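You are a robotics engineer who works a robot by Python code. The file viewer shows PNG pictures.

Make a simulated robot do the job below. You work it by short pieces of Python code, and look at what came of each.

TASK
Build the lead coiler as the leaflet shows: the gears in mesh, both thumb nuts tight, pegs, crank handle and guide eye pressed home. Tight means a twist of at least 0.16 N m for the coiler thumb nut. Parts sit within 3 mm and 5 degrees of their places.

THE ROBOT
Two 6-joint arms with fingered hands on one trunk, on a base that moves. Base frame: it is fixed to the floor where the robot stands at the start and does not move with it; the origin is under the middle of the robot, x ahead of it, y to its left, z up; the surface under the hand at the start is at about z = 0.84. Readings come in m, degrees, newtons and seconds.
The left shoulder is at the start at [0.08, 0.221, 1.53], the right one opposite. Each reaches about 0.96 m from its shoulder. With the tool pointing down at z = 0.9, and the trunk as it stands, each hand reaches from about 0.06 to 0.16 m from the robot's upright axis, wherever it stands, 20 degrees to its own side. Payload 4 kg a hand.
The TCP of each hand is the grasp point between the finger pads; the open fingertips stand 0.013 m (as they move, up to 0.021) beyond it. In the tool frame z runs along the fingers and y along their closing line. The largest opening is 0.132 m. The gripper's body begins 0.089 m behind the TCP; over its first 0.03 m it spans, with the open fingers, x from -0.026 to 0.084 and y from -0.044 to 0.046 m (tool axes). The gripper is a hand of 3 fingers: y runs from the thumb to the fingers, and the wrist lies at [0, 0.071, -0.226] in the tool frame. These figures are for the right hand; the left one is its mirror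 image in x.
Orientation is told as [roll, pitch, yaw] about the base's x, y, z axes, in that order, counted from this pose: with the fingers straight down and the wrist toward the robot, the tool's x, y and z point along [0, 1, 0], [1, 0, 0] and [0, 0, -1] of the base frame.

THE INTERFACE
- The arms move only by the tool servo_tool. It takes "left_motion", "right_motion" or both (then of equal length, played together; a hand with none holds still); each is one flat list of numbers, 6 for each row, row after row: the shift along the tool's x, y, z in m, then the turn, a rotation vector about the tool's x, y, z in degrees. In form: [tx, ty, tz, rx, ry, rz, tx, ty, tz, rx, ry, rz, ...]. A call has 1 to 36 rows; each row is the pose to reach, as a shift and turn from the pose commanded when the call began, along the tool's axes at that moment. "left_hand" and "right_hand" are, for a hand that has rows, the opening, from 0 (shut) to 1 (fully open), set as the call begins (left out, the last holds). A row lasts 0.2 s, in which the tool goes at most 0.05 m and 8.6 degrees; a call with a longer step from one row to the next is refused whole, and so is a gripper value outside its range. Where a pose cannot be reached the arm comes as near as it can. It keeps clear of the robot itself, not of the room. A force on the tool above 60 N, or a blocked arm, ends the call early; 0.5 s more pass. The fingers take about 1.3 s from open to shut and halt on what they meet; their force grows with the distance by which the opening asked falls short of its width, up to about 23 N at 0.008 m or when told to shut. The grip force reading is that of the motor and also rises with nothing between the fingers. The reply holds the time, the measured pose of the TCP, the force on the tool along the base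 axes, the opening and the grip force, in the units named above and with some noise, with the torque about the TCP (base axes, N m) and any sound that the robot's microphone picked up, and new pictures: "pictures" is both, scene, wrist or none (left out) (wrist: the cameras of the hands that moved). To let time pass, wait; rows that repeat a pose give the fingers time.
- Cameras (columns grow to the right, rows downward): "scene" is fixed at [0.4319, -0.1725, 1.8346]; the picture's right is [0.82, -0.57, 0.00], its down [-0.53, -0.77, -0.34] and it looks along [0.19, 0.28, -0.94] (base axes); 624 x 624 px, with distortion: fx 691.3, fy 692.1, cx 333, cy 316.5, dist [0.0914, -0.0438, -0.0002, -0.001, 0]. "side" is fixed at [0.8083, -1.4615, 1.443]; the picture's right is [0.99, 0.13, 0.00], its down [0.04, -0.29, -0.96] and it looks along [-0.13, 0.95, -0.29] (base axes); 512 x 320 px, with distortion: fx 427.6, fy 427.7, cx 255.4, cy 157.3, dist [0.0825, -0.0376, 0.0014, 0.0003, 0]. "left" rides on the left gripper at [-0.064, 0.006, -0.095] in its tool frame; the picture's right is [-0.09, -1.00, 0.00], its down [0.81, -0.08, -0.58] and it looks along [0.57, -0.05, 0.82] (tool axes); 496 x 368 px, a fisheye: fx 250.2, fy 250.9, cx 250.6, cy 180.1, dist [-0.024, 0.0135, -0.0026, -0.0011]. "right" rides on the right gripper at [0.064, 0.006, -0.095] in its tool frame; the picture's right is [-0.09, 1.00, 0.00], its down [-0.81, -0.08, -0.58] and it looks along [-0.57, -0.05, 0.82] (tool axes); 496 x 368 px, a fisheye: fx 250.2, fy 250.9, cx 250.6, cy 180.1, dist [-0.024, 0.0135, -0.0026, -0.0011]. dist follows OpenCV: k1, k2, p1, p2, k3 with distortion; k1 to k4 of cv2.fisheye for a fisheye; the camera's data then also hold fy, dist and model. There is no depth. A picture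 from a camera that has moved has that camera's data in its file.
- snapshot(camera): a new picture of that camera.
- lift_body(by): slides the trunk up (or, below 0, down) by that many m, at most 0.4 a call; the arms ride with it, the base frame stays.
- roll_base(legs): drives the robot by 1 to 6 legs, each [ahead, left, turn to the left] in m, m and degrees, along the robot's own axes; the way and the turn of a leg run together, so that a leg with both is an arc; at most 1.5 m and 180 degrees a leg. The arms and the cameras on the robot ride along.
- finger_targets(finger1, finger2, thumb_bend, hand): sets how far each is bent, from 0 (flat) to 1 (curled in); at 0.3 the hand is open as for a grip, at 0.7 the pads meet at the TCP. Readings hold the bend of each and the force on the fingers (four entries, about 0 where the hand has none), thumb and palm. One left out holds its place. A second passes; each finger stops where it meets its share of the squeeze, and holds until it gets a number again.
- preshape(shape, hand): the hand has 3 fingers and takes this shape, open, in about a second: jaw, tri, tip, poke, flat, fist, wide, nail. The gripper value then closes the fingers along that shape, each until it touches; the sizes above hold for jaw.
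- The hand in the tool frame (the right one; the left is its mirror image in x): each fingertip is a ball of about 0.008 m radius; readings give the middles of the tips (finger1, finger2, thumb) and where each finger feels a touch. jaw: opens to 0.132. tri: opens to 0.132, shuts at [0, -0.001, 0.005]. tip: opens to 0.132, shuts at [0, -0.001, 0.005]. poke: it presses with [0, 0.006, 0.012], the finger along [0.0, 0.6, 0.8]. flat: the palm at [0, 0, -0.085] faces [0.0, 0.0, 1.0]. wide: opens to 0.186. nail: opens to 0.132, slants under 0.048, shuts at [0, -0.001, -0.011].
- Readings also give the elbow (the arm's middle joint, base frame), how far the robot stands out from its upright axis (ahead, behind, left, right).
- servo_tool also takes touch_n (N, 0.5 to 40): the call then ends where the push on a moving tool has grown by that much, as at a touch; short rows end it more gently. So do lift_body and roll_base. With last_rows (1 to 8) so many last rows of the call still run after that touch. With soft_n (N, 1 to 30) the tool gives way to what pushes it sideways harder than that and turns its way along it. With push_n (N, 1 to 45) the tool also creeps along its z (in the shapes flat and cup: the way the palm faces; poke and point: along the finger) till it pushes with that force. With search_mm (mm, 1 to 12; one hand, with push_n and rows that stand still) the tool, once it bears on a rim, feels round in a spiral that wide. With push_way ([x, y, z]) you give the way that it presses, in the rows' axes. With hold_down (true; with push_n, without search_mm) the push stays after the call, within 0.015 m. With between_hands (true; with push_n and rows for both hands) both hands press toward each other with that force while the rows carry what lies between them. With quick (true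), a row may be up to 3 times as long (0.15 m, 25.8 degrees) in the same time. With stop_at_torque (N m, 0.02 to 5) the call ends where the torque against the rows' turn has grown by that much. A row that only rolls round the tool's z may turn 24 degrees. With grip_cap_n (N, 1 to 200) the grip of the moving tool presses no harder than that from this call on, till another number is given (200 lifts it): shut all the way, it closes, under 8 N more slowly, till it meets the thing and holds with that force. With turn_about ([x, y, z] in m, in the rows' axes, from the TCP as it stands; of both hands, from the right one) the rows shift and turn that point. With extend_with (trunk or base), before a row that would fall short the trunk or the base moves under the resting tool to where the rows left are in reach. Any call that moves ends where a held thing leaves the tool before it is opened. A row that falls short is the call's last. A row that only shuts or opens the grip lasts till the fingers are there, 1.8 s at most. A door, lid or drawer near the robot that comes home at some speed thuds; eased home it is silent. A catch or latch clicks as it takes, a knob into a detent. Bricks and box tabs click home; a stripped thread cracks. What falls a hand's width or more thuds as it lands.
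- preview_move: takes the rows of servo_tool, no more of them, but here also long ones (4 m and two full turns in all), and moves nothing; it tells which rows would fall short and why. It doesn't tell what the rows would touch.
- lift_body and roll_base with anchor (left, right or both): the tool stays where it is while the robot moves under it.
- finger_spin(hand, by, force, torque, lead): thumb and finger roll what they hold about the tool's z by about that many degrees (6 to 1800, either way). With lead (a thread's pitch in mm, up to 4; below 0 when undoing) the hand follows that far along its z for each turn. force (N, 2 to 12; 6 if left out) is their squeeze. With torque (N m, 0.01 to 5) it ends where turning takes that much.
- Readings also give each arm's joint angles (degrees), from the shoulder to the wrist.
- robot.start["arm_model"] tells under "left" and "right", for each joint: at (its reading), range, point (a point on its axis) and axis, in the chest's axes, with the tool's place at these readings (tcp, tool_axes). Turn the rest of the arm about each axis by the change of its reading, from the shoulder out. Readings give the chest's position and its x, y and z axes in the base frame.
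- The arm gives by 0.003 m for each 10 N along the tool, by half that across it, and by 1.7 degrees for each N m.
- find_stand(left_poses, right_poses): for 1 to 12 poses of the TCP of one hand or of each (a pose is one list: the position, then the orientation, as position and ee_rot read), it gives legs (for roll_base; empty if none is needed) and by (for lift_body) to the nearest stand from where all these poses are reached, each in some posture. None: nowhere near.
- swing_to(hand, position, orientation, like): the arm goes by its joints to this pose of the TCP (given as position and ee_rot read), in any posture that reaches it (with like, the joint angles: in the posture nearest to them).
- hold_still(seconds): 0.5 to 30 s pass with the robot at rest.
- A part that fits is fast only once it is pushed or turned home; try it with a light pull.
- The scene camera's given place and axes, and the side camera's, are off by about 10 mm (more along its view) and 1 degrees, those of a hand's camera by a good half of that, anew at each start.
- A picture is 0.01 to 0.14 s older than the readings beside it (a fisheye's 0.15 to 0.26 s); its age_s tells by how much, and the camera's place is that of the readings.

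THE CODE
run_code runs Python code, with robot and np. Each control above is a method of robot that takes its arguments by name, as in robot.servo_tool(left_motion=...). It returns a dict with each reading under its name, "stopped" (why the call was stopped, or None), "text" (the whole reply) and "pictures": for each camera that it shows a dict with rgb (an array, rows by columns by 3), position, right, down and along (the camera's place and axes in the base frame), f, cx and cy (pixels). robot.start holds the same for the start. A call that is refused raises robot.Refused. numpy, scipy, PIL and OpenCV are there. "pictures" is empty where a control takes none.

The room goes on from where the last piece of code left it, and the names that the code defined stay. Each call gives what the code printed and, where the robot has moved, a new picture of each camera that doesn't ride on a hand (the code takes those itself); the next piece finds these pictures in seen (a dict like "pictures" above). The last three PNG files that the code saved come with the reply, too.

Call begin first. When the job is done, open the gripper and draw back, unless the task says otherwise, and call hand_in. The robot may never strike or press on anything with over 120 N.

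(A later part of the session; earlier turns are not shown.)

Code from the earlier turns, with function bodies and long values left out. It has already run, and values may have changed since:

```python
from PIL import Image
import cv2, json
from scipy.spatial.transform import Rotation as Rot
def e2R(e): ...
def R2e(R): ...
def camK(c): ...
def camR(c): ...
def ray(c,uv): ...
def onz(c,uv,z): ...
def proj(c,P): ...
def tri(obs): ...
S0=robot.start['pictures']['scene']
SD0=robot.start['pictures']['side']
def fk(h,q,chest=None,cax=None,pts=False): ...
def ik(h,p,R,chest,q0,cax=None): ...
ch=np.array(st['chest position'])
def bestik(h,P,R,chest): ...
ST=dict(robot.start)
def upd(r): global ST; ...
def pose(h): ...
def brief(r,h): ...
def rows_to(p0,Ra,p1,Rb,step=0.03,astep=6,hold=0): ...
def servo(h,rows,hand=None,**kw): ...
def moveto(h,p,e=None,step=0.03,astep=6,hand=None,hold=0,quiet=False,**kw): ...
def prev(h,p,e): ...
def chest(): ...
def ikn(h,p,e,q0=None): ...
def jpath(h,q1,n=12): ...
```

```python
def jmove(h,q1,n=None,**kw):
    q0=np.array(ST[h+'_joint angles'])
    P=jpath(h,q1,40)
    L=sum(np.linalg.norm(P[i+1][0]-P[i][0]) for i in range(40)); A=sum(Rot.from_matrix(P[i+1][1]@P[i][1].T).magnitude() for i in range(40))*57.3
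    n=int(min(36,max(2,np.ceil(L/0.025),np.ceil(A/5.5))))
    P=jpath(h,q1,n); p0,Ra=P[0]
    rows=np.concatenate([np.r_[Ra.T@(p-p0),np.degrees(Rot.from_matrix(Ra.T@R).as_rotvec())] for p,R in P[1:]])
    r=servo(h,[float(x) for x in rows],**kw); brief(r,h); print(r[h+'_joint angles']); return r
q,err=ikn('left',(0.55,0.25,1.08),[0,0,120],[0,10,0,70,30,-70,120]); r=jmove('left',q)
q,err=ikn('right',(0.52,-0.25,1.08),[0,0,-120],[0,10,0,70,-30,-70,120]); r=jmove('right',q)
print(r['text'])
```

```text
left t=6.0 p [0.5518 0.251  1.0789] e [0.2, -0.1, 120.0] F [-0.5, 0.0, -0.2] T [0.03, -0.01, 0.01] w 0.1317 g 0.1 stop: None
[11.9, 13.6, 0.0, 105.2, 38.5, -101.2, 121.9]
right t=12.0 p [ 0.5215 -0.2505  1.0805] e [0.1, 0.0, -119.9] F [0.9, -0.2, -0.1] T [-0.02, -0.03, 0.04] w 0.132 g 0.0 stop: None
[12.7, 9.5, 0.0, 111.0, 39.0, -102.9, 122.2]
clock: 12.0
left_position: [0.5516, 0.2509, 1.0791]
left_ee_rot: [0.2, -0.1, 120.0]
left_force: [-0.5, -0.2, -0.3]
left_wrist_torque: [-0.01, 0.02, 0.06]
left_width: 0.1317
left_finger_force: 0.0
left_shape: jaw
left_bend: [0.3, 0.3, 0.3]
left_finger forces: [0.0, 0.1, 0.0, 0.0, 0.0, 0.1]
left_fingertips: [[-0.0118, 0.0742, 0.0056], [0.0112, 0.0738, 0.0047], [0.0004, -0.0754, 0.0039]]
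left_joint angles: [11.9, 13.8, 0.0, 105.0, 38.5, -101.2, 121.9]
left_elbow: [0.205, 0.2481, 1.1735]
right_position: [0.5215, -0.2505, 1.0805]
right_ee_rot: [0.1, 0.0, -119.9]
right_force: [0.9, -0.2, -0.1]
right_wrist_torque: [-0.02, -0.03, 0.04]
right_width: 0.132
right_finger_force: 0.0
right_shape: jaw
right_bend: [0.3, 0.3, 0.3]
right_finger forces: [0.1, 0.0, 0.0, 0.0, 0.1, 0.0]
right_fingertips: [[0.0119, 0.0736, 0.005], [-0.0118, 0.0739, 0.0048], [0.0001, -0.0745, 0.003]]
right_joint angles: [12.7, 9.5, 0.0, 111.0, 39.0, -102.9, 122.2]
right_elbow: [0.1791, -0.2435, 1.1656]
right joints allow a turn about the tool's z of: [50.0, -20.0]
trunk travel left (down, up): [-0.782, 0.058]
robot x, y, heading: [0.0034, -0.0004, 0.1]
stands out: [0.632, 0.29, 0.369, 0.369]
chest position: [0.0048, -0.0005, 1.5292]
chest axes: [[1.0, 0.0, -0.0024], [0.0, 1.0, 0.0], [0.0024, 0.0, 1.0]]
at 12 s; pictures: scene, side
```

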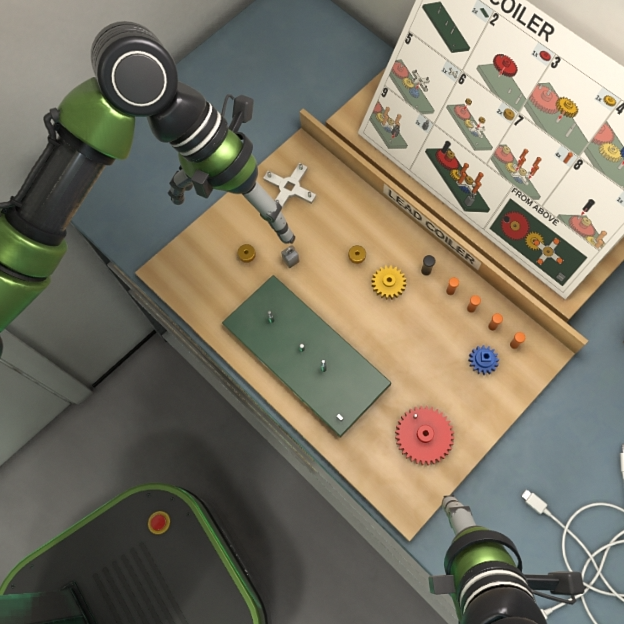

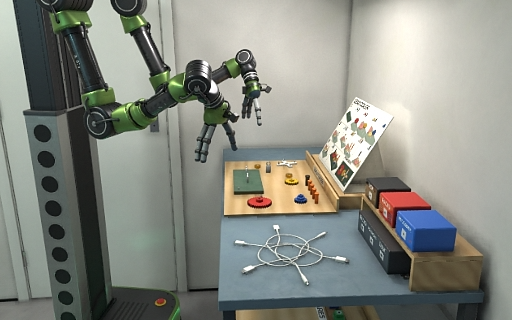

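```python
S1=seen['scene']
r=upd(robot.roll_base(legs=[[0.1,-0.08,0]])); print(r['text'])
def snap(cam):
    return robot.snapshot(camera=cam)['pictures'][cam]
def show(c,name,box=None,k=2):
    im=Image.fromarray(c['rgb'] if isinstance(c,dict) else c)
    if box: im=im.crop(box)
    im.resize((int(im.width*k),int(im.height*k)),Image.BICUBIC).save(name)
c=snap('left'); show(c,'l.png')
```

```text
clock: 14.3
left_position: [0.6525, 0.1715, 1.0785]
left_ee_rot: [0.2, -0.1, 120.0]
left_force: [-0.2, 0.5, 1.6]
left_wrist_torque: [-0.04, -0.02, -0.03]
left_width: 0.1317
left_finger_force: 0.0
left_shape: jaw
left_bend: [0.3, 0.3, 0.3]
left_finger forces: [0.1, 0.0, 0.0, 0.1, 0.1, 0.0]
left_fingertips: [[-0.0118, 0.0742, 0.0056], [0.0112, 0.0738, 0.0047], [0.0004, -0.0754, 0.0039]]
left_joint angles: [11.9, 13.8, 0.0, 104.9, 38.5, -101.1, 121.9]
left_elbow: [0.305, 0.1682, 1.1761]
right_position: [0.6205, -0.3323, 1.08]
right_ee_rot: [0.1, -0.1, -119.9]
right_force: [0.1, 0.3, 0.6]
right_wrist_torque: [0.01, -0.02, 0.04]
right_width: 0.132
right_finger_force: 0.0
right_shape: jaw
right_bend: [0.3, 0.3, 0.3]
right_finger forces: [0.0, 0.0, 0.0, 0.0, 0.0, 0.1]
right_fingertips: [[0.0119, 0.0736, 0.005], [-0.0118, 0.0739, 0.0048], [0.0001, -0.0745, 0.003]]
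right_joint angles: [12.7, 9.5, 0.0, 110.9, 39.0, -102.9, 122.1]
right_elbow: [0.2788, -0.3243, 1.1663]
trunk travel left (down, up): [-0.782, 0.058]
robot x, y, heading: [0.1028, -0.0799, -0.2]
stands out: [0.631, 0.29, 0.37, 0.368]
chest position: [0.103, -0.0787, 1.5302]
chest axes: [[1.0, -0.0012, -0.0018], [0.0012, 1.0, -0.0005], [0.0018, 0.0005, 1.0]]
at 14 s; pictures: scene, side, l.png
```

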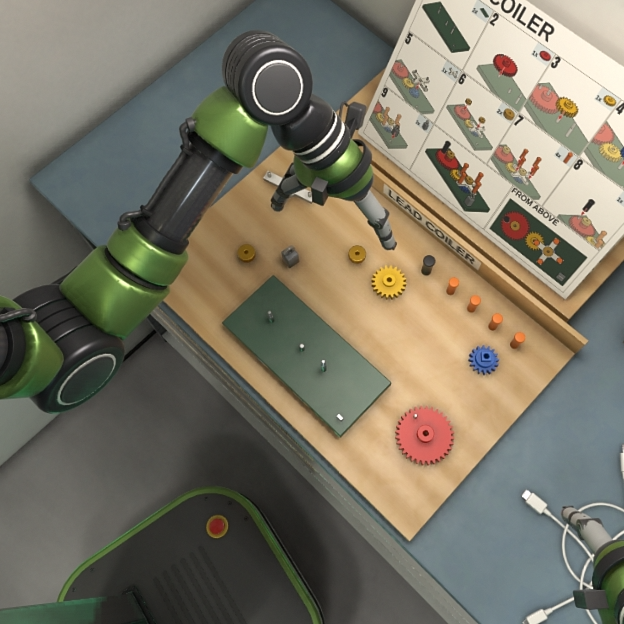

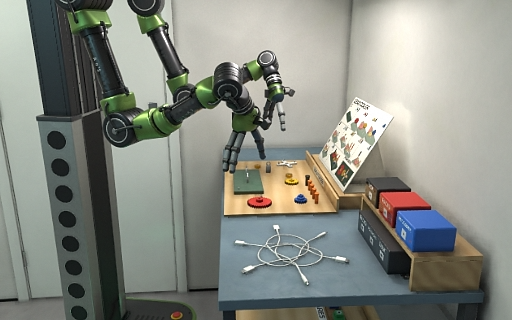

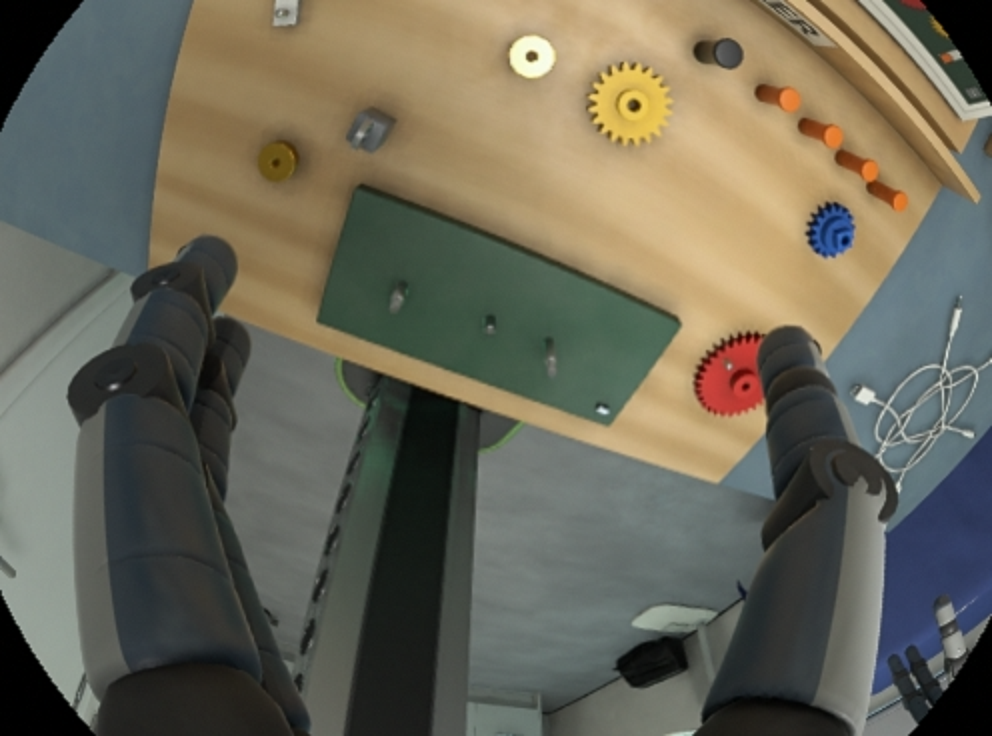

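```python
VIEWS=[]
def look(h,tag=None):
    c=snap(h); c=dict(c); c['tp'],c['tR']=pose(h); c['h']=h; c['tag']=tag; VIEWS.append(c); return c
cA=look('left','A')
BL,e1=tri([(S0,(359,133)),(SD0,(319,157))]); BR,e2=tri([(S0,(565,298)),(SD0,(343.7,191.7))])
print(BL,e1,BR,e2)
u=(BR-BL)/np.linalg.norm(BR-BL)
# top corners: on the plane normal to u through the bottom corners
def onplane(c,uv,p,n):
    d=ray(c,uv)[0]; o=np.array(c['position']); return o+d*((p-o)@n)/(d@n)
TL=onplane(SD0,(356,97),BL,u); TR=onplane(SD0,(393.5,117),BR,u); print(TL,TR)
v=(TR-BR)/np.linalg.norm(TR-BR); nL=np.cross(u,v); print(u,v,nL)
# camera in tool
for h in ('left',):
    c=cA; p,R=c['tp'],c['tR']
    print(R.T@(c['position']-p), R.T@camR(c))
CT={'left':(cA['tR'].T@(cA['position']-cA['tp']),cA['tR'].T@camR(cA))}
cR=look('right','R0'); CT['right']=(cR['tR'].T@(cR['position']-cR['tp']),cR['tR'].T@camR(cR))
def campose(h,pos,target,roll):
    a=np.array(target)-pos; a=a/np.linalg.norm(a); r=np.cross(a,[0,0,1.]); r/=np.linalg.norm(r); d=np.cross(a,r)
    Rc=np.array([r,d,a]).T@Rot.from_euler('z',roll,degrees=True).as_matrix()
    R=Rc@CT[h][1].T; return pos-R@CT[h][0],R
ctr=(BL+BR+TL+TR)/4
for roll in range(-180,180,30):
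    p,R=campose('left',ctr+nL*0.22,ctr,roll); q,e=ikn('left',p,R); print(roll,p,R2e(R).round(0),q.round(0),round(e,1))
```

```text
[0.8407 0.339  0.9054] [array([ 3.2, -3.7]), array([-1.6,  0.7])] [ 0.922  -0.0574  0.9029] [array([ 3.1, -3. ]), array([-1.6,  0.7])]
[0.9884 0.3676 1.1673] [ 1.0726 -0.0282  1.1636]
[ 0.2011 -0.9796 -0.0062] [0.4977 0.0967 0.8619] [-0.8437 -0.1764  0.507 ]
[-0.0626  0.0055 -0.0938] [[-0.0895  0.8151  0.5724]
 [-0.996  -0.0723 -0.0529]
 [-0.0018 -0.5748  0.8183]]
-180 [0.8644 0.1359 1.0869] [ 24.   2. -83.] [ -9.  40.   0.  61. 133.  90. 110.] 0.0
-150 [0.8642 0.1371 1.0871] [  18.   27. -100.] [-14.  39.   0.  55. 112.  81. 100.] 0.0
-120 [0.8644 0.1382 1.0878] [  -0.   48. -127.] [-18.  35.   0.  51.  90.  71.  93.] 0.0
-90 [0.8649 0.1388 1.0889] [ -41.   56. -176.] [-18.  29.   0.  51.  68.  58.  88.] 0.0
-60 [0.8656 0.1387 1.09  ] [-77.  43. 141.] [-14.  22.   0.  55.  41.  41.  90.] 0.0
-30 [0.8663 0.138  1.0909] [-91.  20. 118.] [ -7.  16.   0.  61.  -6.  27. 112.] 0.0
0 [0.8667 0.1369 1.0913] [-95.  -5. 102.] [  2.  13.   0.  67. 107. -32. -26.] 0.0
30 [0.8669 0.1356 1.0911] [-91. -31.  86.] [  9.  15.   0.  72.  68. -51. -13.] 0.0
60 [0.8667 0.1345 1.0904] [-74. -53.  59.] [ 11.  20.   0.  75.  44. -70. -16.] 0.0
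90 [0.8662 0.1339 1.0893] [-27. -62.   3.] [  9.  27.   0.  75.  23. -85. -27.] 0.0
120 [0.8655 0.134  1.0882] [ 11. -48. -45.] [  4.  33.   0.  72.  -0. -94. -41.] 0.0
150 [0.8648 0.1347 1.0873] [ 23. -24. -67.] [ -2.  70.   0.   2. 155.  73. 135.] 65.3
at 14 s; pictures: none, as the robot has not moved
```

```python
HP=np.array([[0,0.085,0.013],[0,-0.085,0.013],[-0.085,0.006,-0.095],[0,0,0]])
def clear(h,q):
    m=9;z=9
    for p,R in jpath(h,q,20):
        W=p+HP@R.T; m=min(m,((W-BL)@nL).min()); z=min(z,W[:,2].min())
    return m,z
p,R=campose('left',ctr+nL*0.23,ctr,-60); q,e=ikn('left',p,R); print(q,e,clear('left',q))
if clear('left',q)[0]>0.07:
    jmove('left',q); robot.hold_still(seconds=0.5)
    cL=look('left','leaf')
    def rect(c,O,U,V,W,H,res):
        xs=np.arange(int(W/res))*res; ys=np.arange(int(H/res))*res
        X,Y=np.meshgrid(xs,ys); P=O+X[...,None]*U+Y[...,None]*V
        uv=proj(c,P.reshape(-1,3)).reshape(X.shape+(2,)).astype(np.float32)
        return cv2.remap(c['rgb'],uv[...,0],uv[...,1],cv2.INTER_CUBIC)
    show(cL,'l.png'); show(rect(cL,TL-0.02*u+0.02*v,u,-v,0.45,0.34,0.0003),'leaf.png',k=1)
```

```text
[-14.4055  19.712    0.      58.571   42.848   40.3219  87.2953] 1.215855347344088e-13 (np.float64(0.06301364611758568), np.float64(1.0203909473062092))
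at 14 s; pictures: none, as the robot has not moved
```

```python
def rect(c,O,U,V,W,H,res):
    xs=np.arange(int(W/res))*res; ys=np.arange(int(H/res))*res
    X,Y=np.meshgrid(xs,ys); P=O+X[...,None]*U+Y[...,None]*V
    uv=proj(c,P.reshape(-1,3)).reshape(X.shape+(2,)).astype(np.float32)
    return cv2.remap(c['rgb'],uv[...,0],uv[...,1],cv2.INTER_CUBIC)
jmove('left',q); upd(robot.hold_still(seconds=0.5))
cL=look('left','leaf')
show(cL,'l.png'); show(rect(cL,TL-0.02*u+0.02*v,u,-v,0.45,0.34,0.0003),'leaf.png',k=1)
```

```text
left t=18.5 p [0.8609 0.1346 1.0906] e [-76.4, 43.1, 141.5] F [-1.1, 0.1, -0.3] T [-0.04, -0.01, 0.01] w 0.1317 g 0.2 stop: None
[-14.4, 19.5, 0.0, 58.9, 42.9, 40.2, 87.2]
at 19 s; pictures: scene, side, l.png, leaf.png
```

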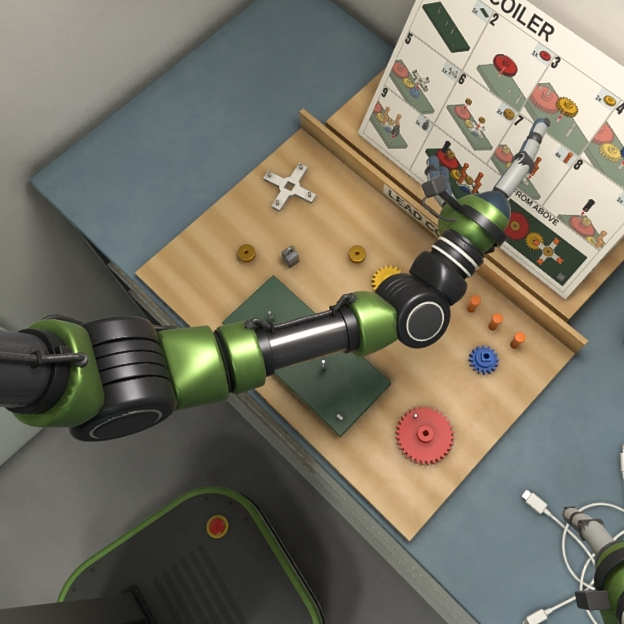

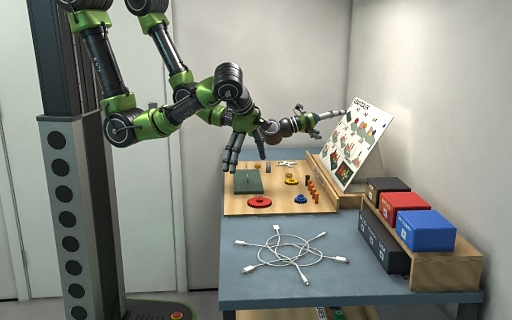

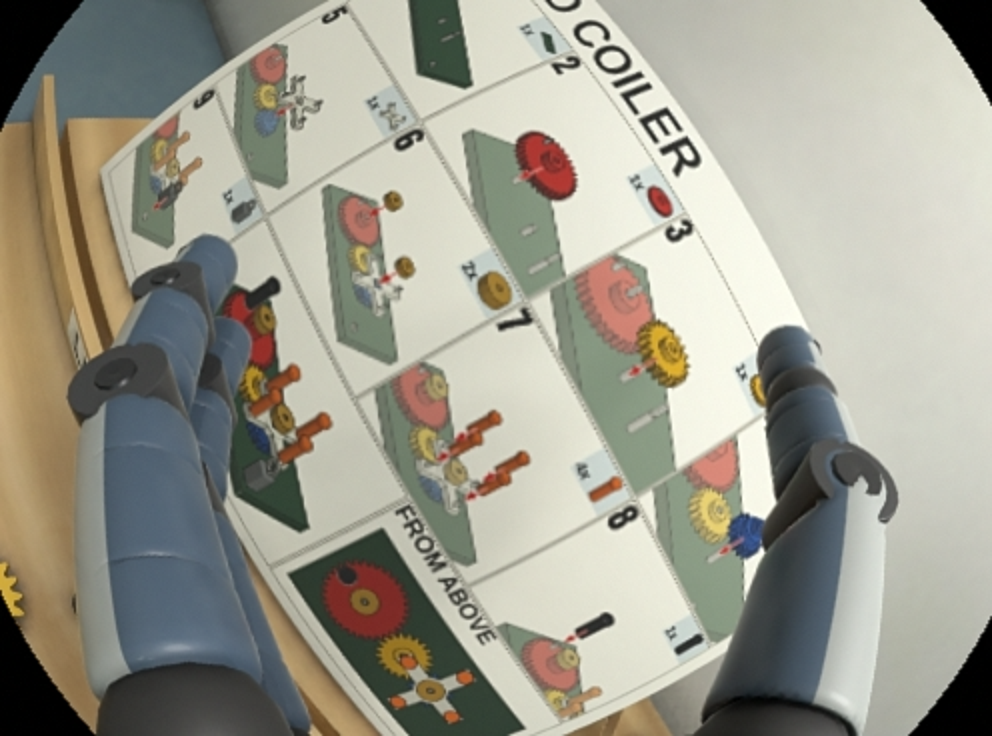

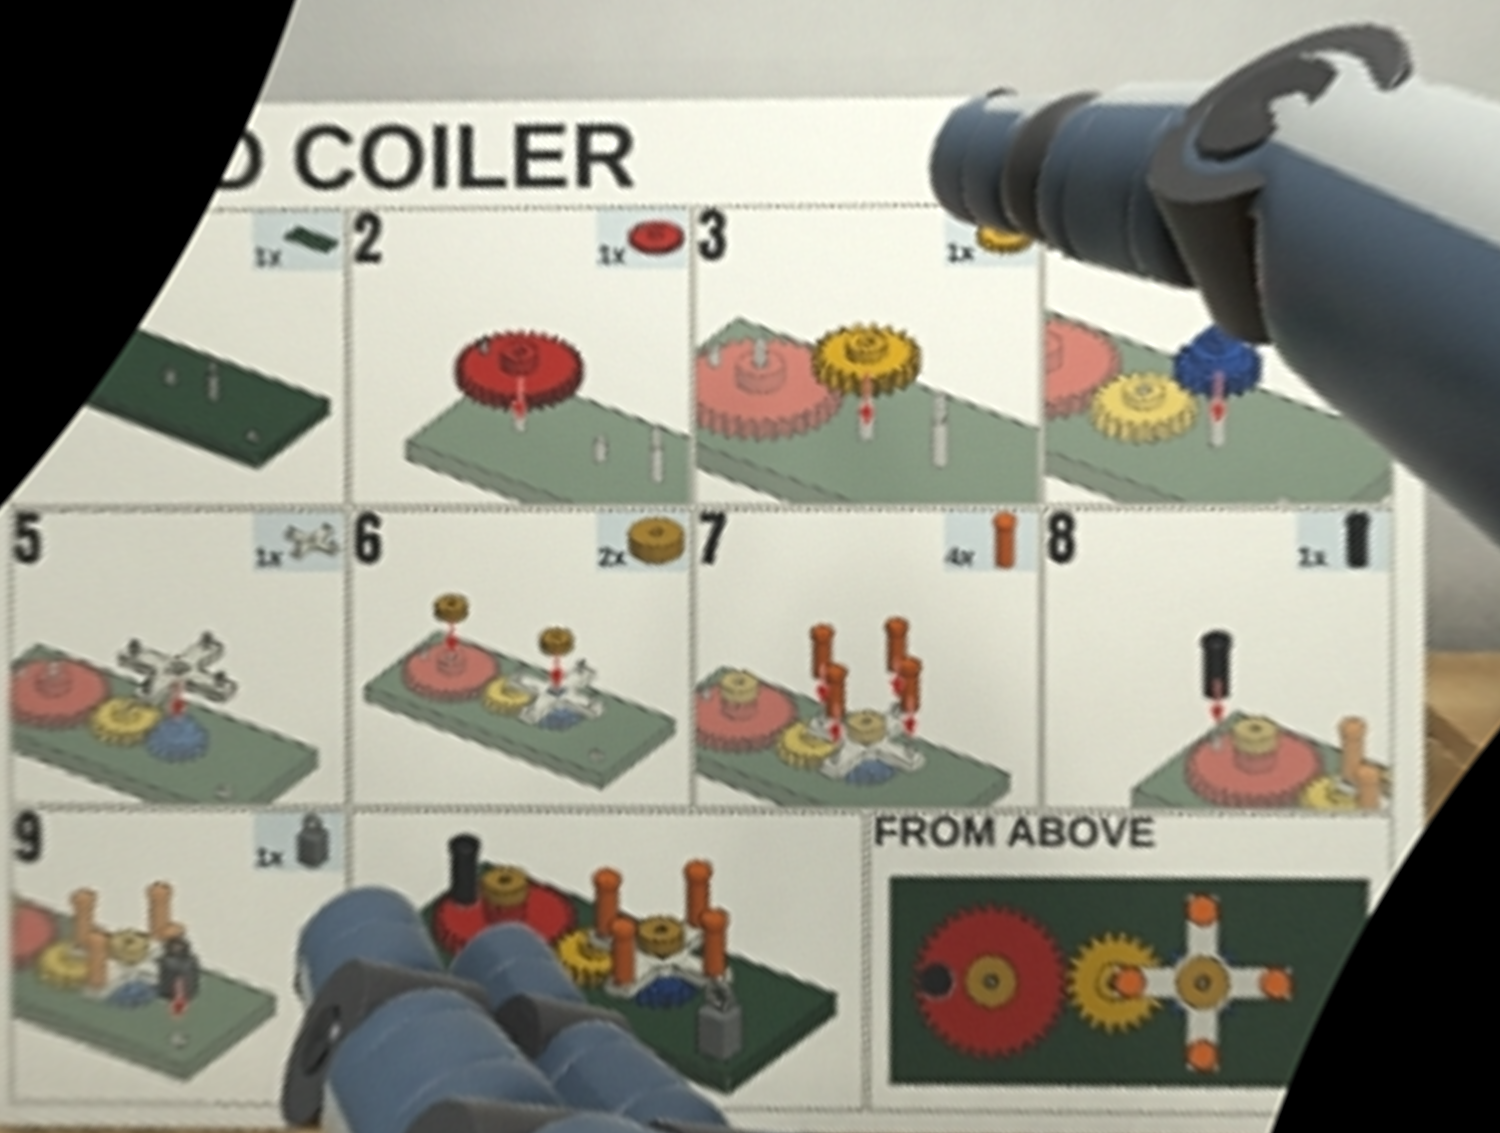

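```python
tgt=BL+0.25*u+0.05*v
for roll in (-60,-30,-90):
    p,R=campose('left',tgt+nL*0.19+v*0.06,tgt,roll); q,e=ikn('left',p,R); print(roll,p,q,e,clear('left',q))
tgt=BL+0.27*u+0.07*v
p,R=campose('left',tgt+nL*0.19+v*0.03,tgt,-30); q,e=ikn('left',p,R); print(p,q,e,clear('left',q))
```

```text
-60 [0.8596 0.0893 1.0118] [-19.0815  25.4959   0.      47.1873  64.057   36.5532  72.2733] 9.90201542663813e-13 (np.float64(0.04524261213009431), np.float64(0.9627191268273034))
-30 [0.8605 0.0887 1.0125] [-12.5417  16.8077   0.      58.2431  17.1613  12.6109  95.2093] 6.046234051576351e-12 (np.float64(0.05402757271995863), np.float64(0.987478400970981))
-90 [0.8586 0.0893 1.0109] [-21.5106  38.9019   0.      30.1634  80.8475  57.7709  83.3661] 4.5083469342980466e-13 (np.float64(0.04253702577565495), np.float64(0.9497050647383379))
[0.8707 0.0703 1.0161] [-14.5851  22.3641   0.      43.9896  11.429   29.2704  98.2414] 2.7549159626751383e-13 (np.float64(0.0563683164326585), np.float64(0.9886270448993961))
at 19 s; pictures: none, as the robot has not moved
```

```python
jmove('left',q); upd(robot.hold_still(seconds=0.5))
c1=look('left','leaf2'); show(rect(c1,BL+0.08*u+0.12*v,u,-v,0.34,0.14,0.00022),'leaf.png',k=1)
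tgt=BL+0.13*u+0.06*v
p,R=campose('left',tgt+nL*0.18+v*0.03,tgt,-30); q,e=ikn('left',p,R); print(p,q,e,clear('left',q))
if e<1 and clear('left',q)[0]>0.04:
    jmove('left',q); upd(robot.hold_still(seconds=0.5))
    c2=look('left','leaf3'); show(rect(c2,BL-0.02*u+0.19*v,u,-v,0.30,0.2,0.0002),'leaf2.png',k=1)
```

```text
left t=20.7 p [0.8739 0.0708 1.0127] e [-81.6, 17.4, 121.3] F [0.2, -0.2, -0.6] T [-0.04, 0.01, 0.02] w 0.1317 g 0.0 stop: None
[-14.5, 22.4, 0.0, 43.8, 11.1, 29.4, 98.5]
[0.8454 0.2082 1.0025] [  2.384   14.7784   0.      53.2881 -24.0445  28.8243 131.2018] 1.4489371996040904e-12 (np.float64(0.046154127254094054), np.float64(0.9751796084802755))
left t=23.0 p [0.8478 0.2056 1.0023] e [-80.9, 17.3, 121.3] F [-1.0, -0.1, -0.2] T [0.01, 0.01, 0.01] w 0.1317 g 0.1 stop: None
[2.3, 14.6, 0.0, 53.8, -24.8, 28.5, 131.9]
at 24 s; pictures: scene, side, leaf.png, leaf2.png
```

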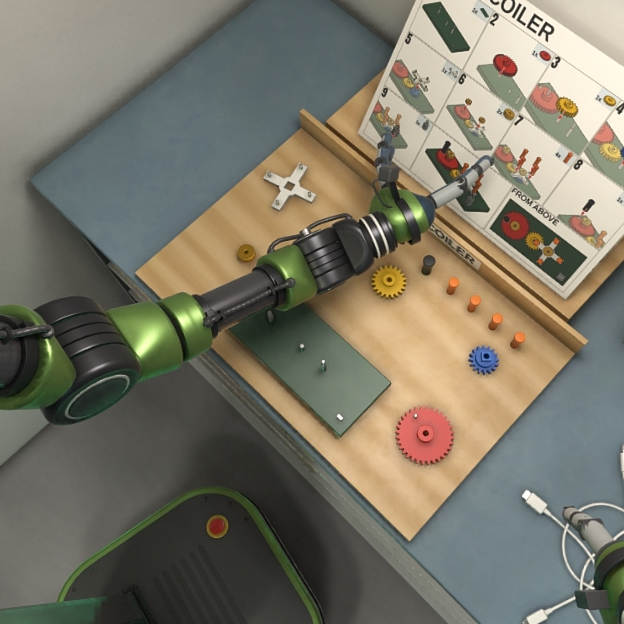

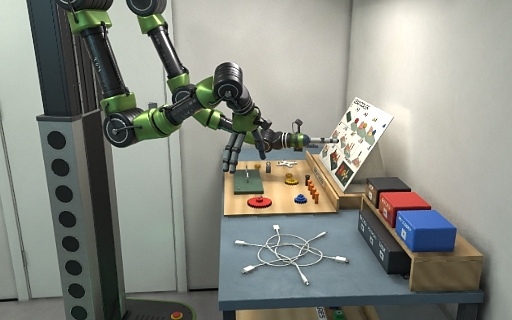

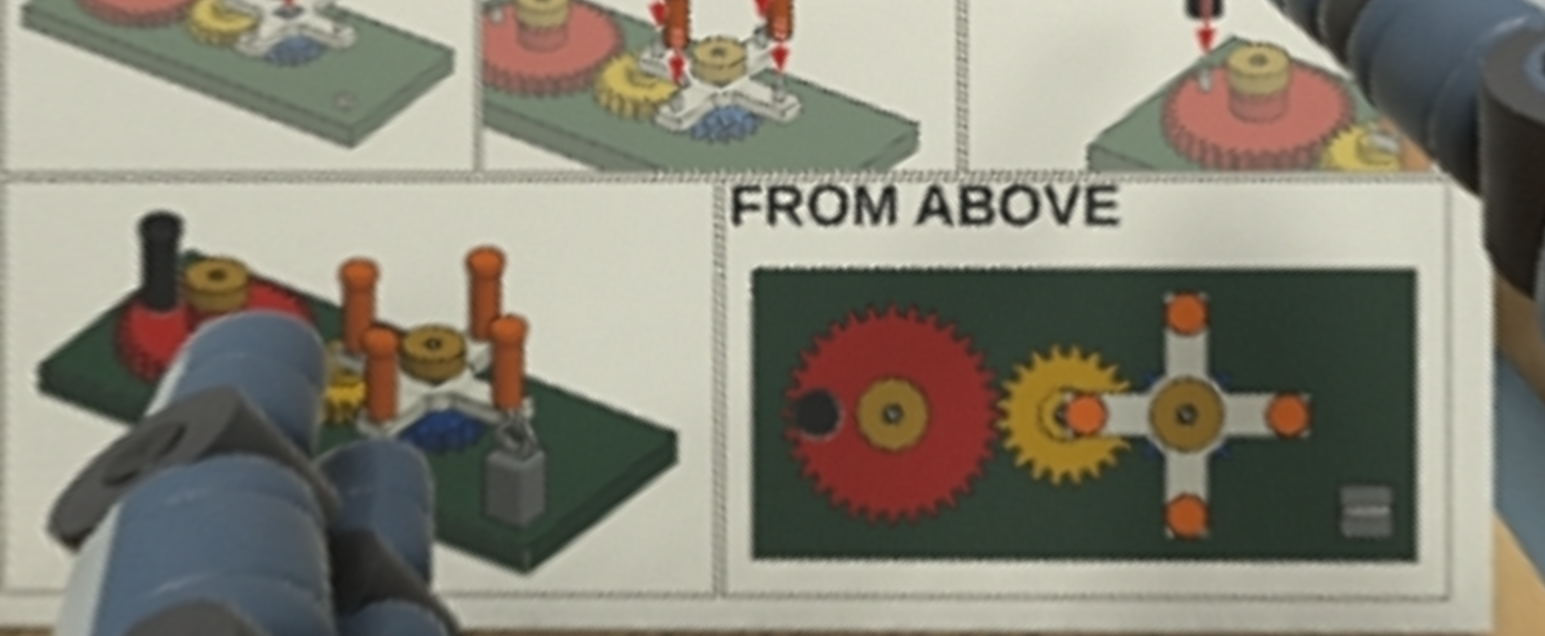

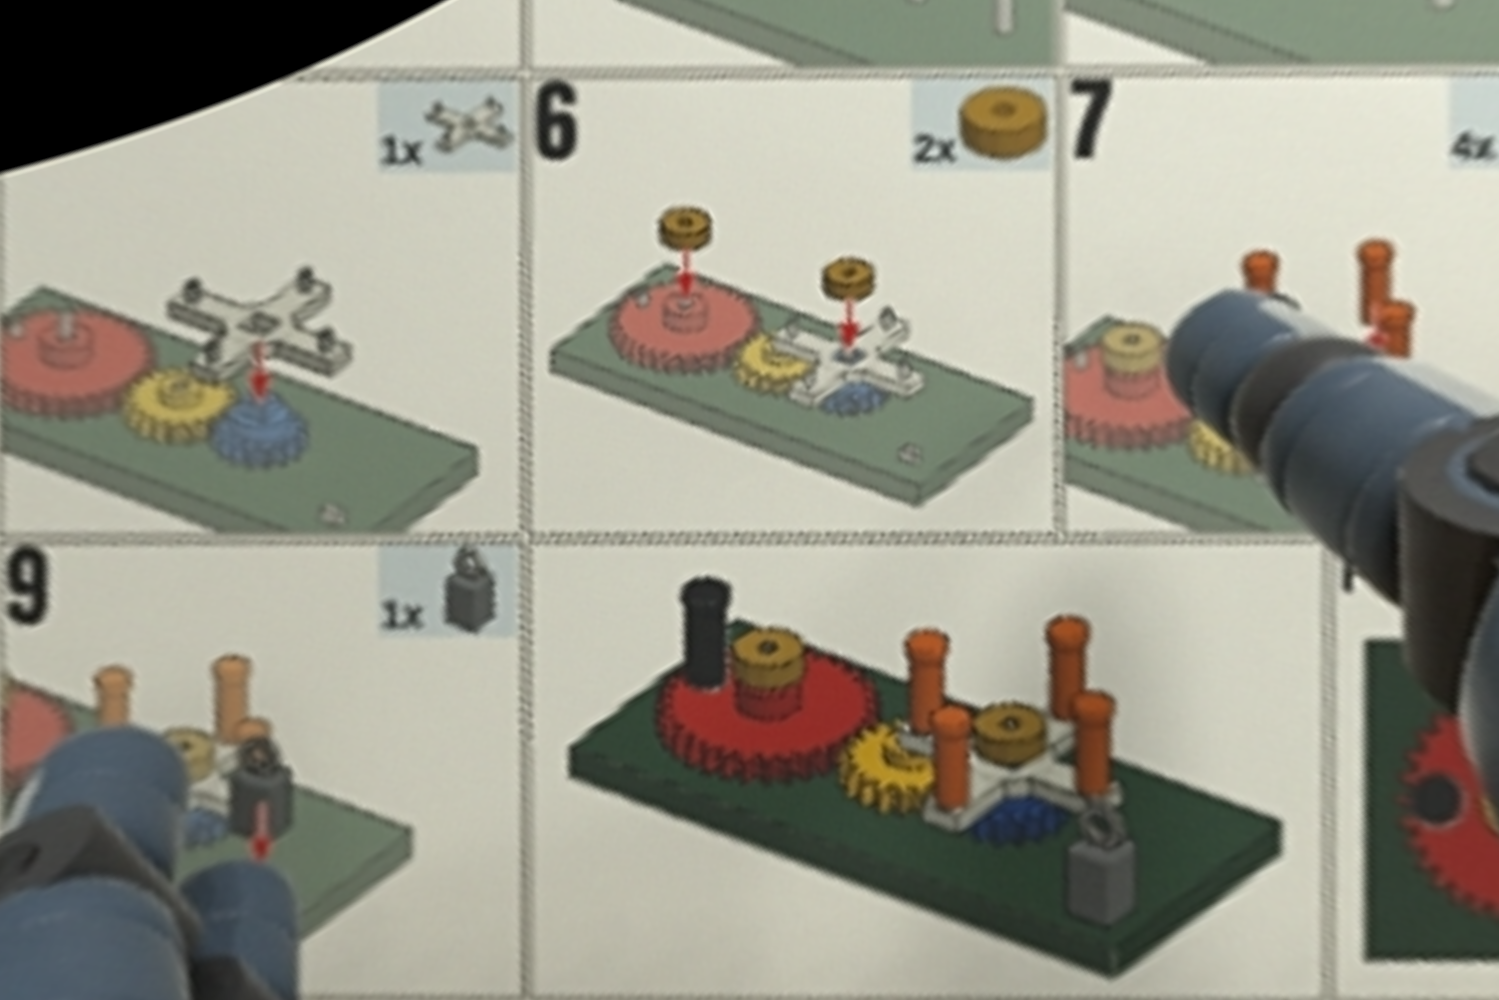

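```python
def jgo(h,p,e,q0=None,minz=0.93,mincl=0.035,**kw):
    q,err=ikn(h,p,e,q0)
    cl=clear(h,q)
    if err>2 or cl[0]<mincl or cl[1]<minz:
        print('NOT MOVED',q,err,cl); return None
    return jmove(h,q,**kw)
jgo('left',(0.70,0.2,1.04),[-30,10,120],[0,20,0,80,30,-70,120])
jgo('left',(0.60,0.14,0.97),[0,0,110],[0,20,0,80,30,-70,120]); upd(robot.hold_still(seconds=0.5))
c=look('left','s1'); show(c,'s1.png',k=3)
jgo('left',(0.70,0.0,0.97),[0,0,120]); upd(robot.hold_still(seconds=0.5))
c=look('left','s2'); show(c,'s2.png',k=3)
jgo('left',(0.63,0.26,0.97),[0,0,140]); upd(robot.hold_still(seconds=0.5))
c=look('left','s3'); show(c,'s3.png',k=3)
```

```text
NOT MOVED [ 14.0477   0.9863   0.     106.2012  41.7124 -67.1865  95.011 ] 3.803510077490794e-13 (np.float64(0.030744250628223144), np.float64(0.9671652189883245))
NOT MOVED [  9.4572   3.3316   0.      99.3577  39.2413 -93.101  106.2612] 3.230566193813755e-13 (np.float64(0.01685281317940926), np.float64(0.90446214228777))
NOT MOVED [ -9.2571  17.3053   0.      81.1265  31.3166 -73.1773 126.9372] 1.9208453862554545e-13 (np.float64(0.009066767634400345), np.float64(0.9181211193451888))
NOT MOVED [ 22.6159   7.5088   0.      94.2929  35.1081 -82.4066 118.8162] 3.8171776490149907e-13 (np.float64(0.011344807675343656), np.float64(0.9161194379283271))
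at 25 s; pictures: scene, side, s1.png, s2.png, s3.png
```

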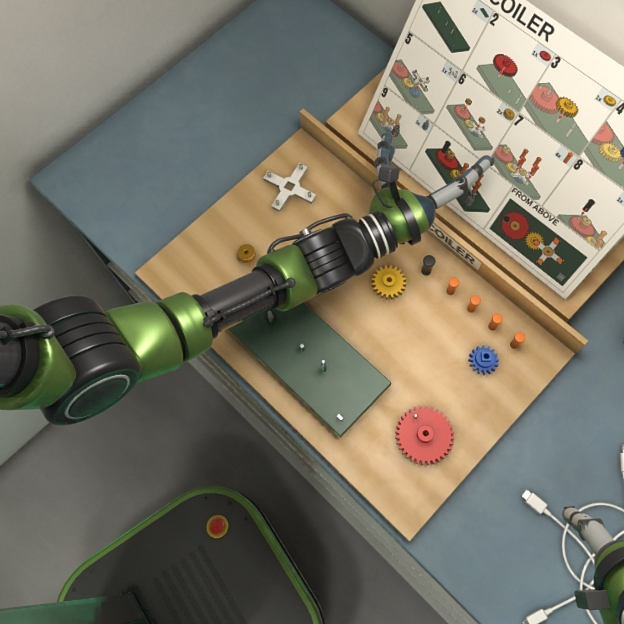

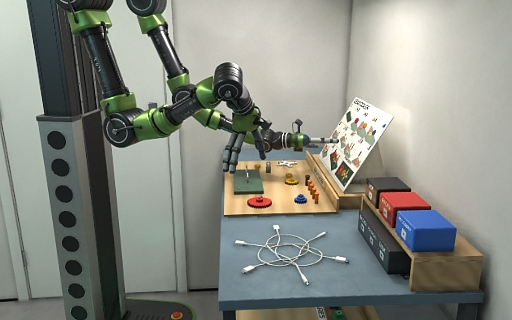

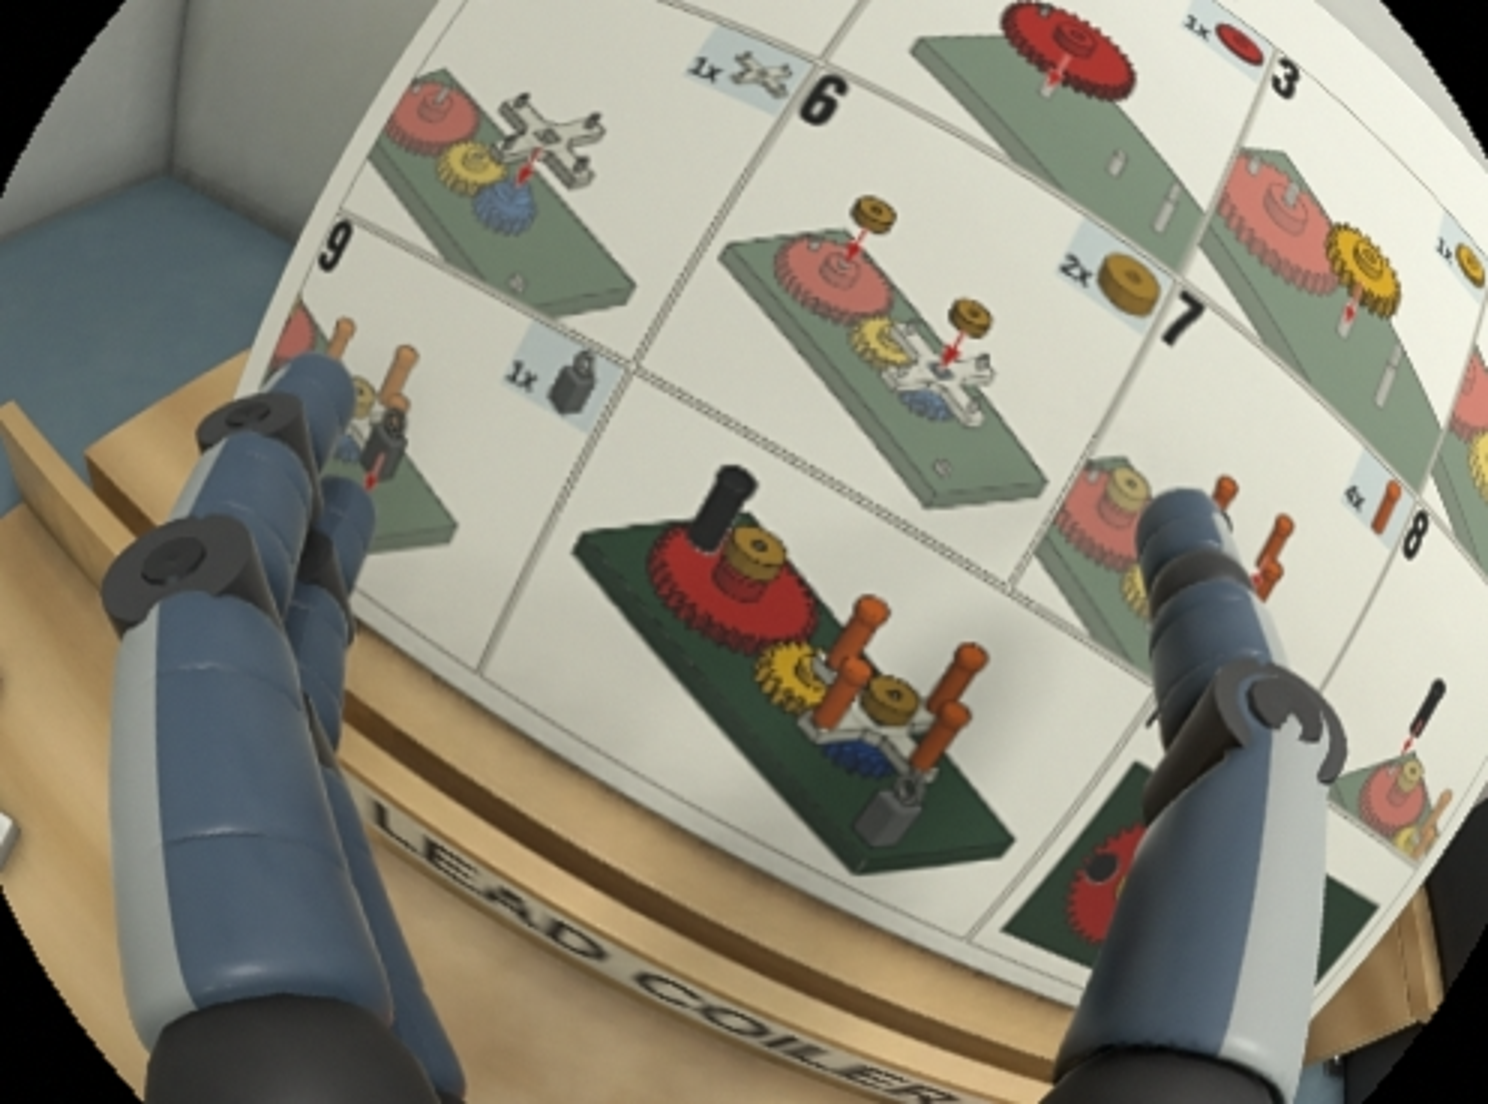

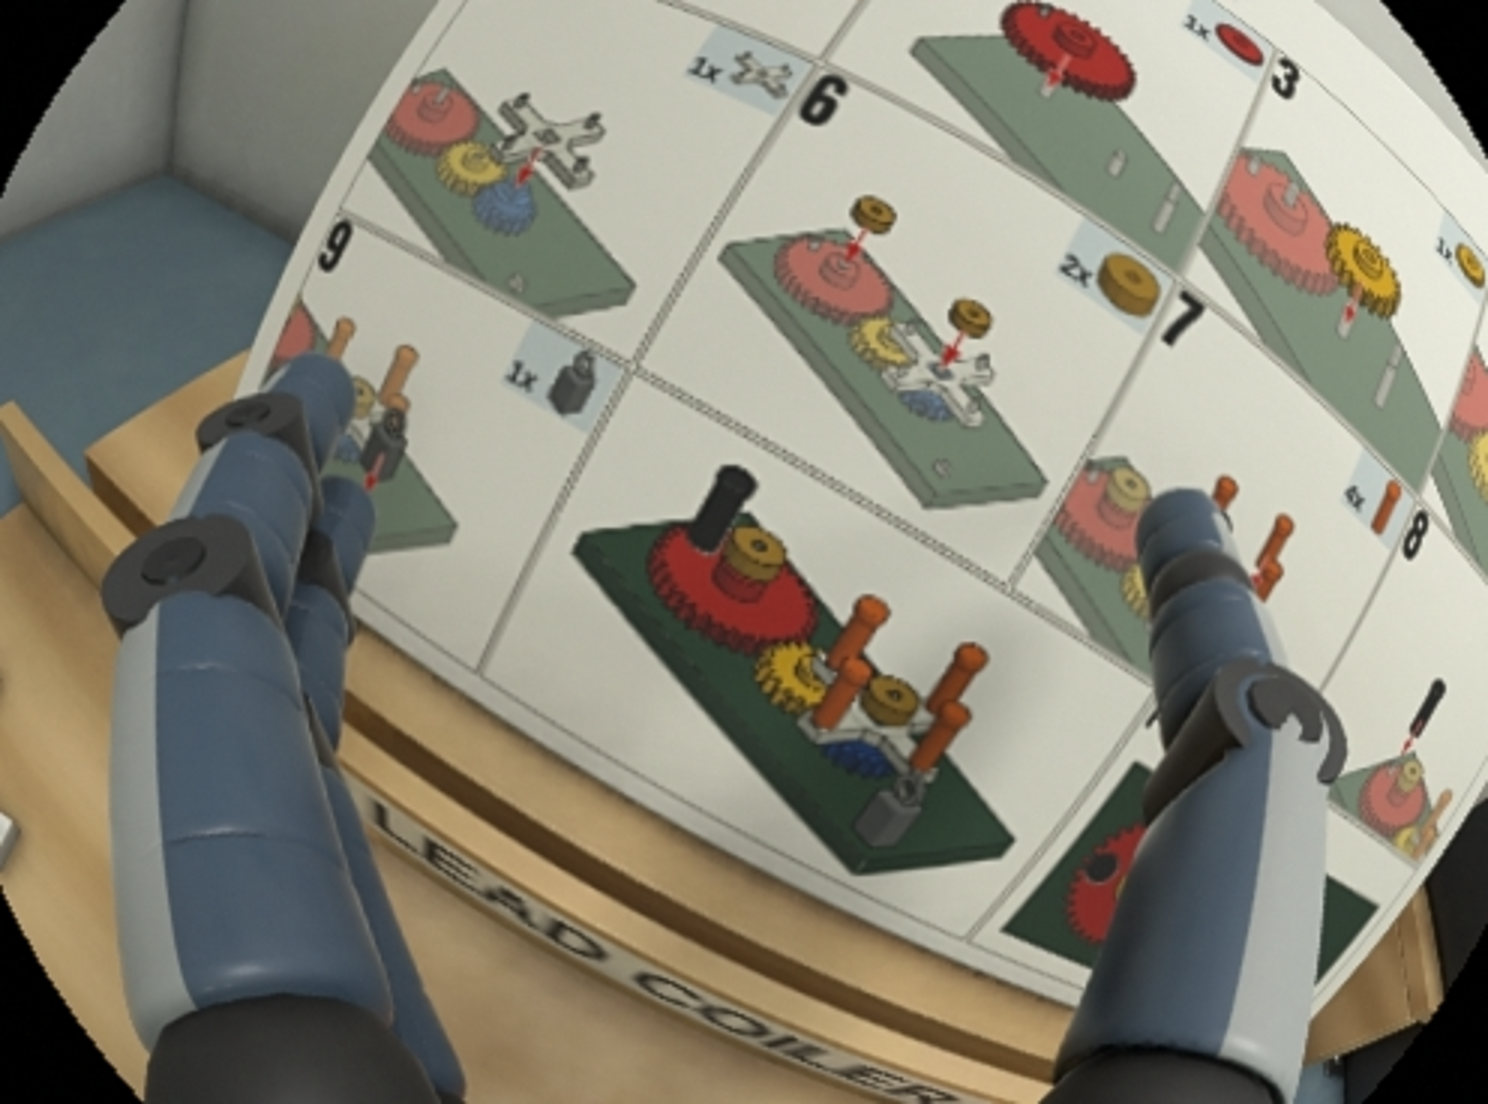

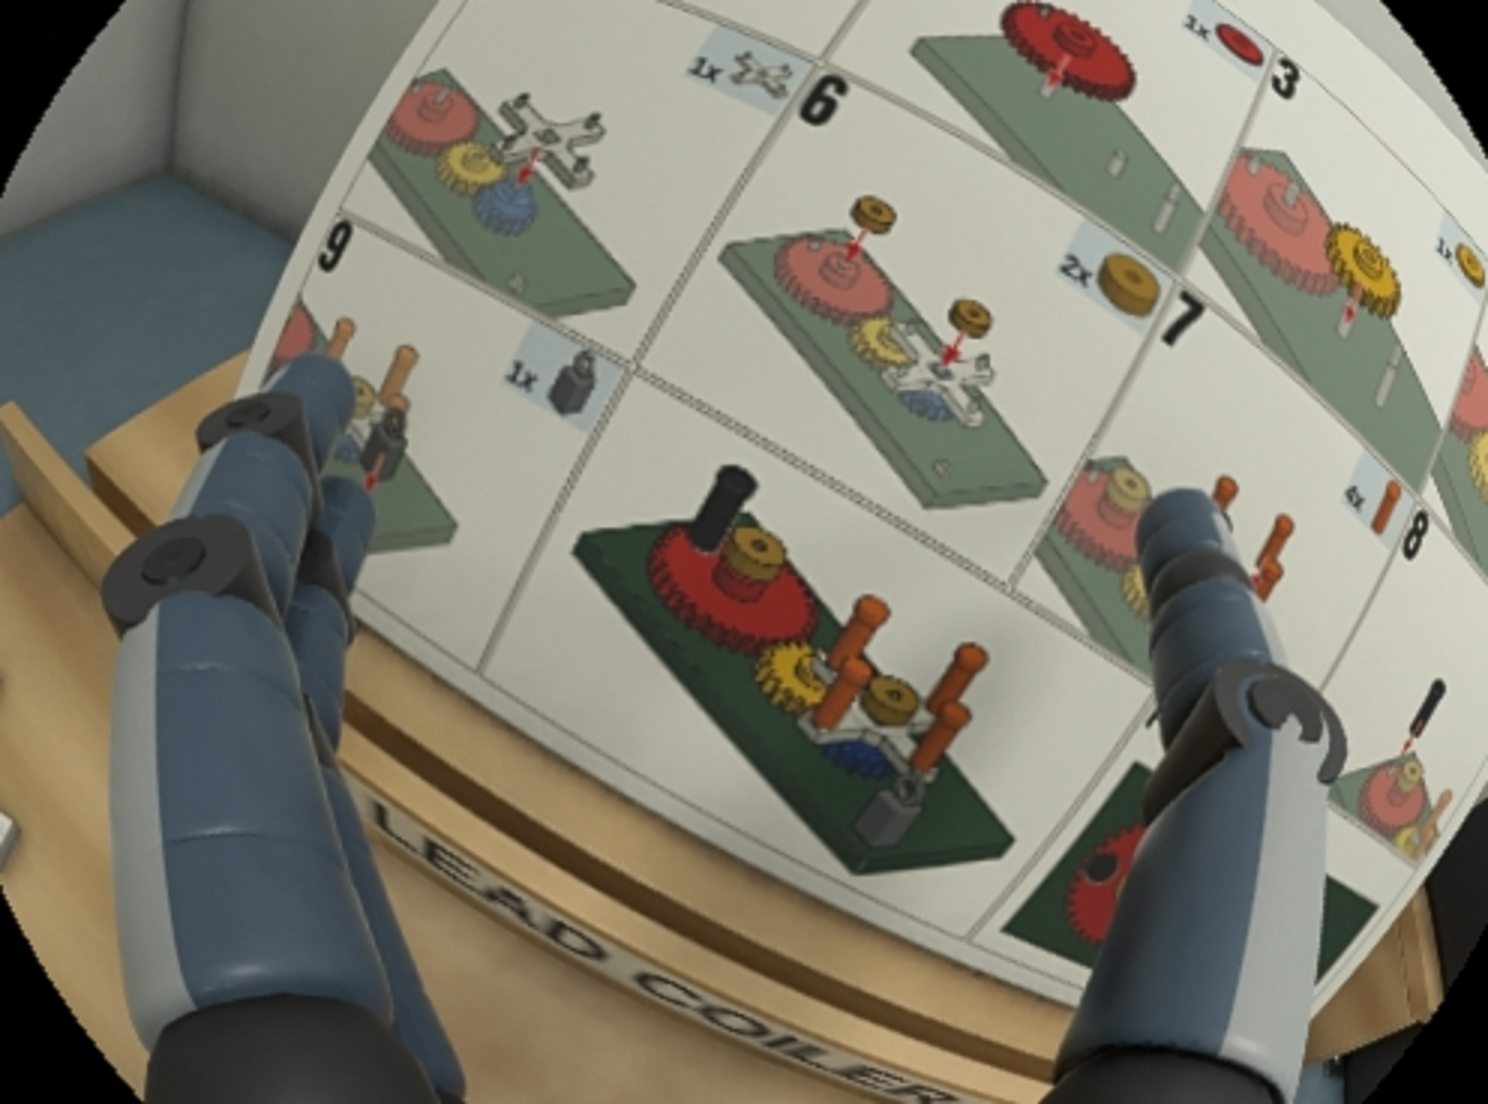

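```python
VIEWS=[v for v in VIEWS if v['tag'] not in('s1','s2','s3')]
def jgo(h,p,e,q0=None,minz=0.93,mincl=0.035,**kw):
    q,err=ikn(h,p,e,q0)
    cl=clear(h,q)
    if err>2 or cl[0]<mincl or cl[1]<minz:
        raise Exception('NOT MOVED %s %s %s'%(q,err,cl))
    return jmove(h,q,**kw)
def still(s=0.5): return upd(robot.hold_still(seconds=s))
jgo('left',(0.80,0.2,1.09),[-60,15,120])
jgo('left',(0.66,0.17,1.05),[-10,0,115],[0,20,0,80,30,-70,120])
jgo('left',(0.60,0.14,0.97),[0,0,110]); still()
c=look('left','s1'); show(c,'s1.png',k=3)
jgo('left',(0.70,0.0,0.97),[0,0,120]); still()
c=look('left','s2'); show(c,'s2.png',k=3)
jgo('left',(0.63,0.26,0.97),[0,0,140]); still()
c=look('left','s3'); show(c,'s3.png',k=3)
```

```text
left t=27.7 p [0.804  0.1979 1.0881] e [-60.0, 15.0, 120.0] F [-0.1, 0.0, -0.3] T [-0.03, 0.0, -0.03] w 0.1317 g 0.1 stop: None
[6.5, 3.6, 0.0, 96.2, 48.4, -31.8, 72.5]
left t=30.3 p [0.6654 0.1697 1.0484] e [-10.0, -0.3, 115.1] F [-0.8, 0.1, -0.3] T [0.02, 0.0, -0.03] w 0.1317 g 0.1 stop: None
[10.4, 8.9, 0.0, 105.7, 35.7, -92.9, 110.1]
left t=31.8 p [0.6043 0.1404 0.9701] e [0.3, 0.3, 110.1] F [-0.5, 0.5, -0.1] T [-0.02, 0.04, 0.0] w 0.1317 g 0.1 stop: None
[9.7, 3.5, 0.0, 99.3, 39.7, -93.2, 106.3]
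left t=34.4 p [ 0.7019 -0.0017  0.9671] e [0.1, -0.4, 119.9] F [0.3, 0.2, -1.6] T [0.03, -0.01, 0.0] w 0.1317 g 0.0 stop: None
[-9.4, 17.2, 0.0, 81.1, 31.1, -73.2, 126.9]
left t=37.6 p [0.6346 0.2605 0.9674] e [0.1, -0.1, 139.8] F [0.7, 0.7, 0.5] T [-0.02, -0.05, 0.01] w 0.1317 g 0.0 stop: None
[22.7, 7.6, 0.0, 94.0, 35.2, -82.2, 118.5]
at 38 s; pictures: scene, side, s1.png, s2.png, s3.png
```

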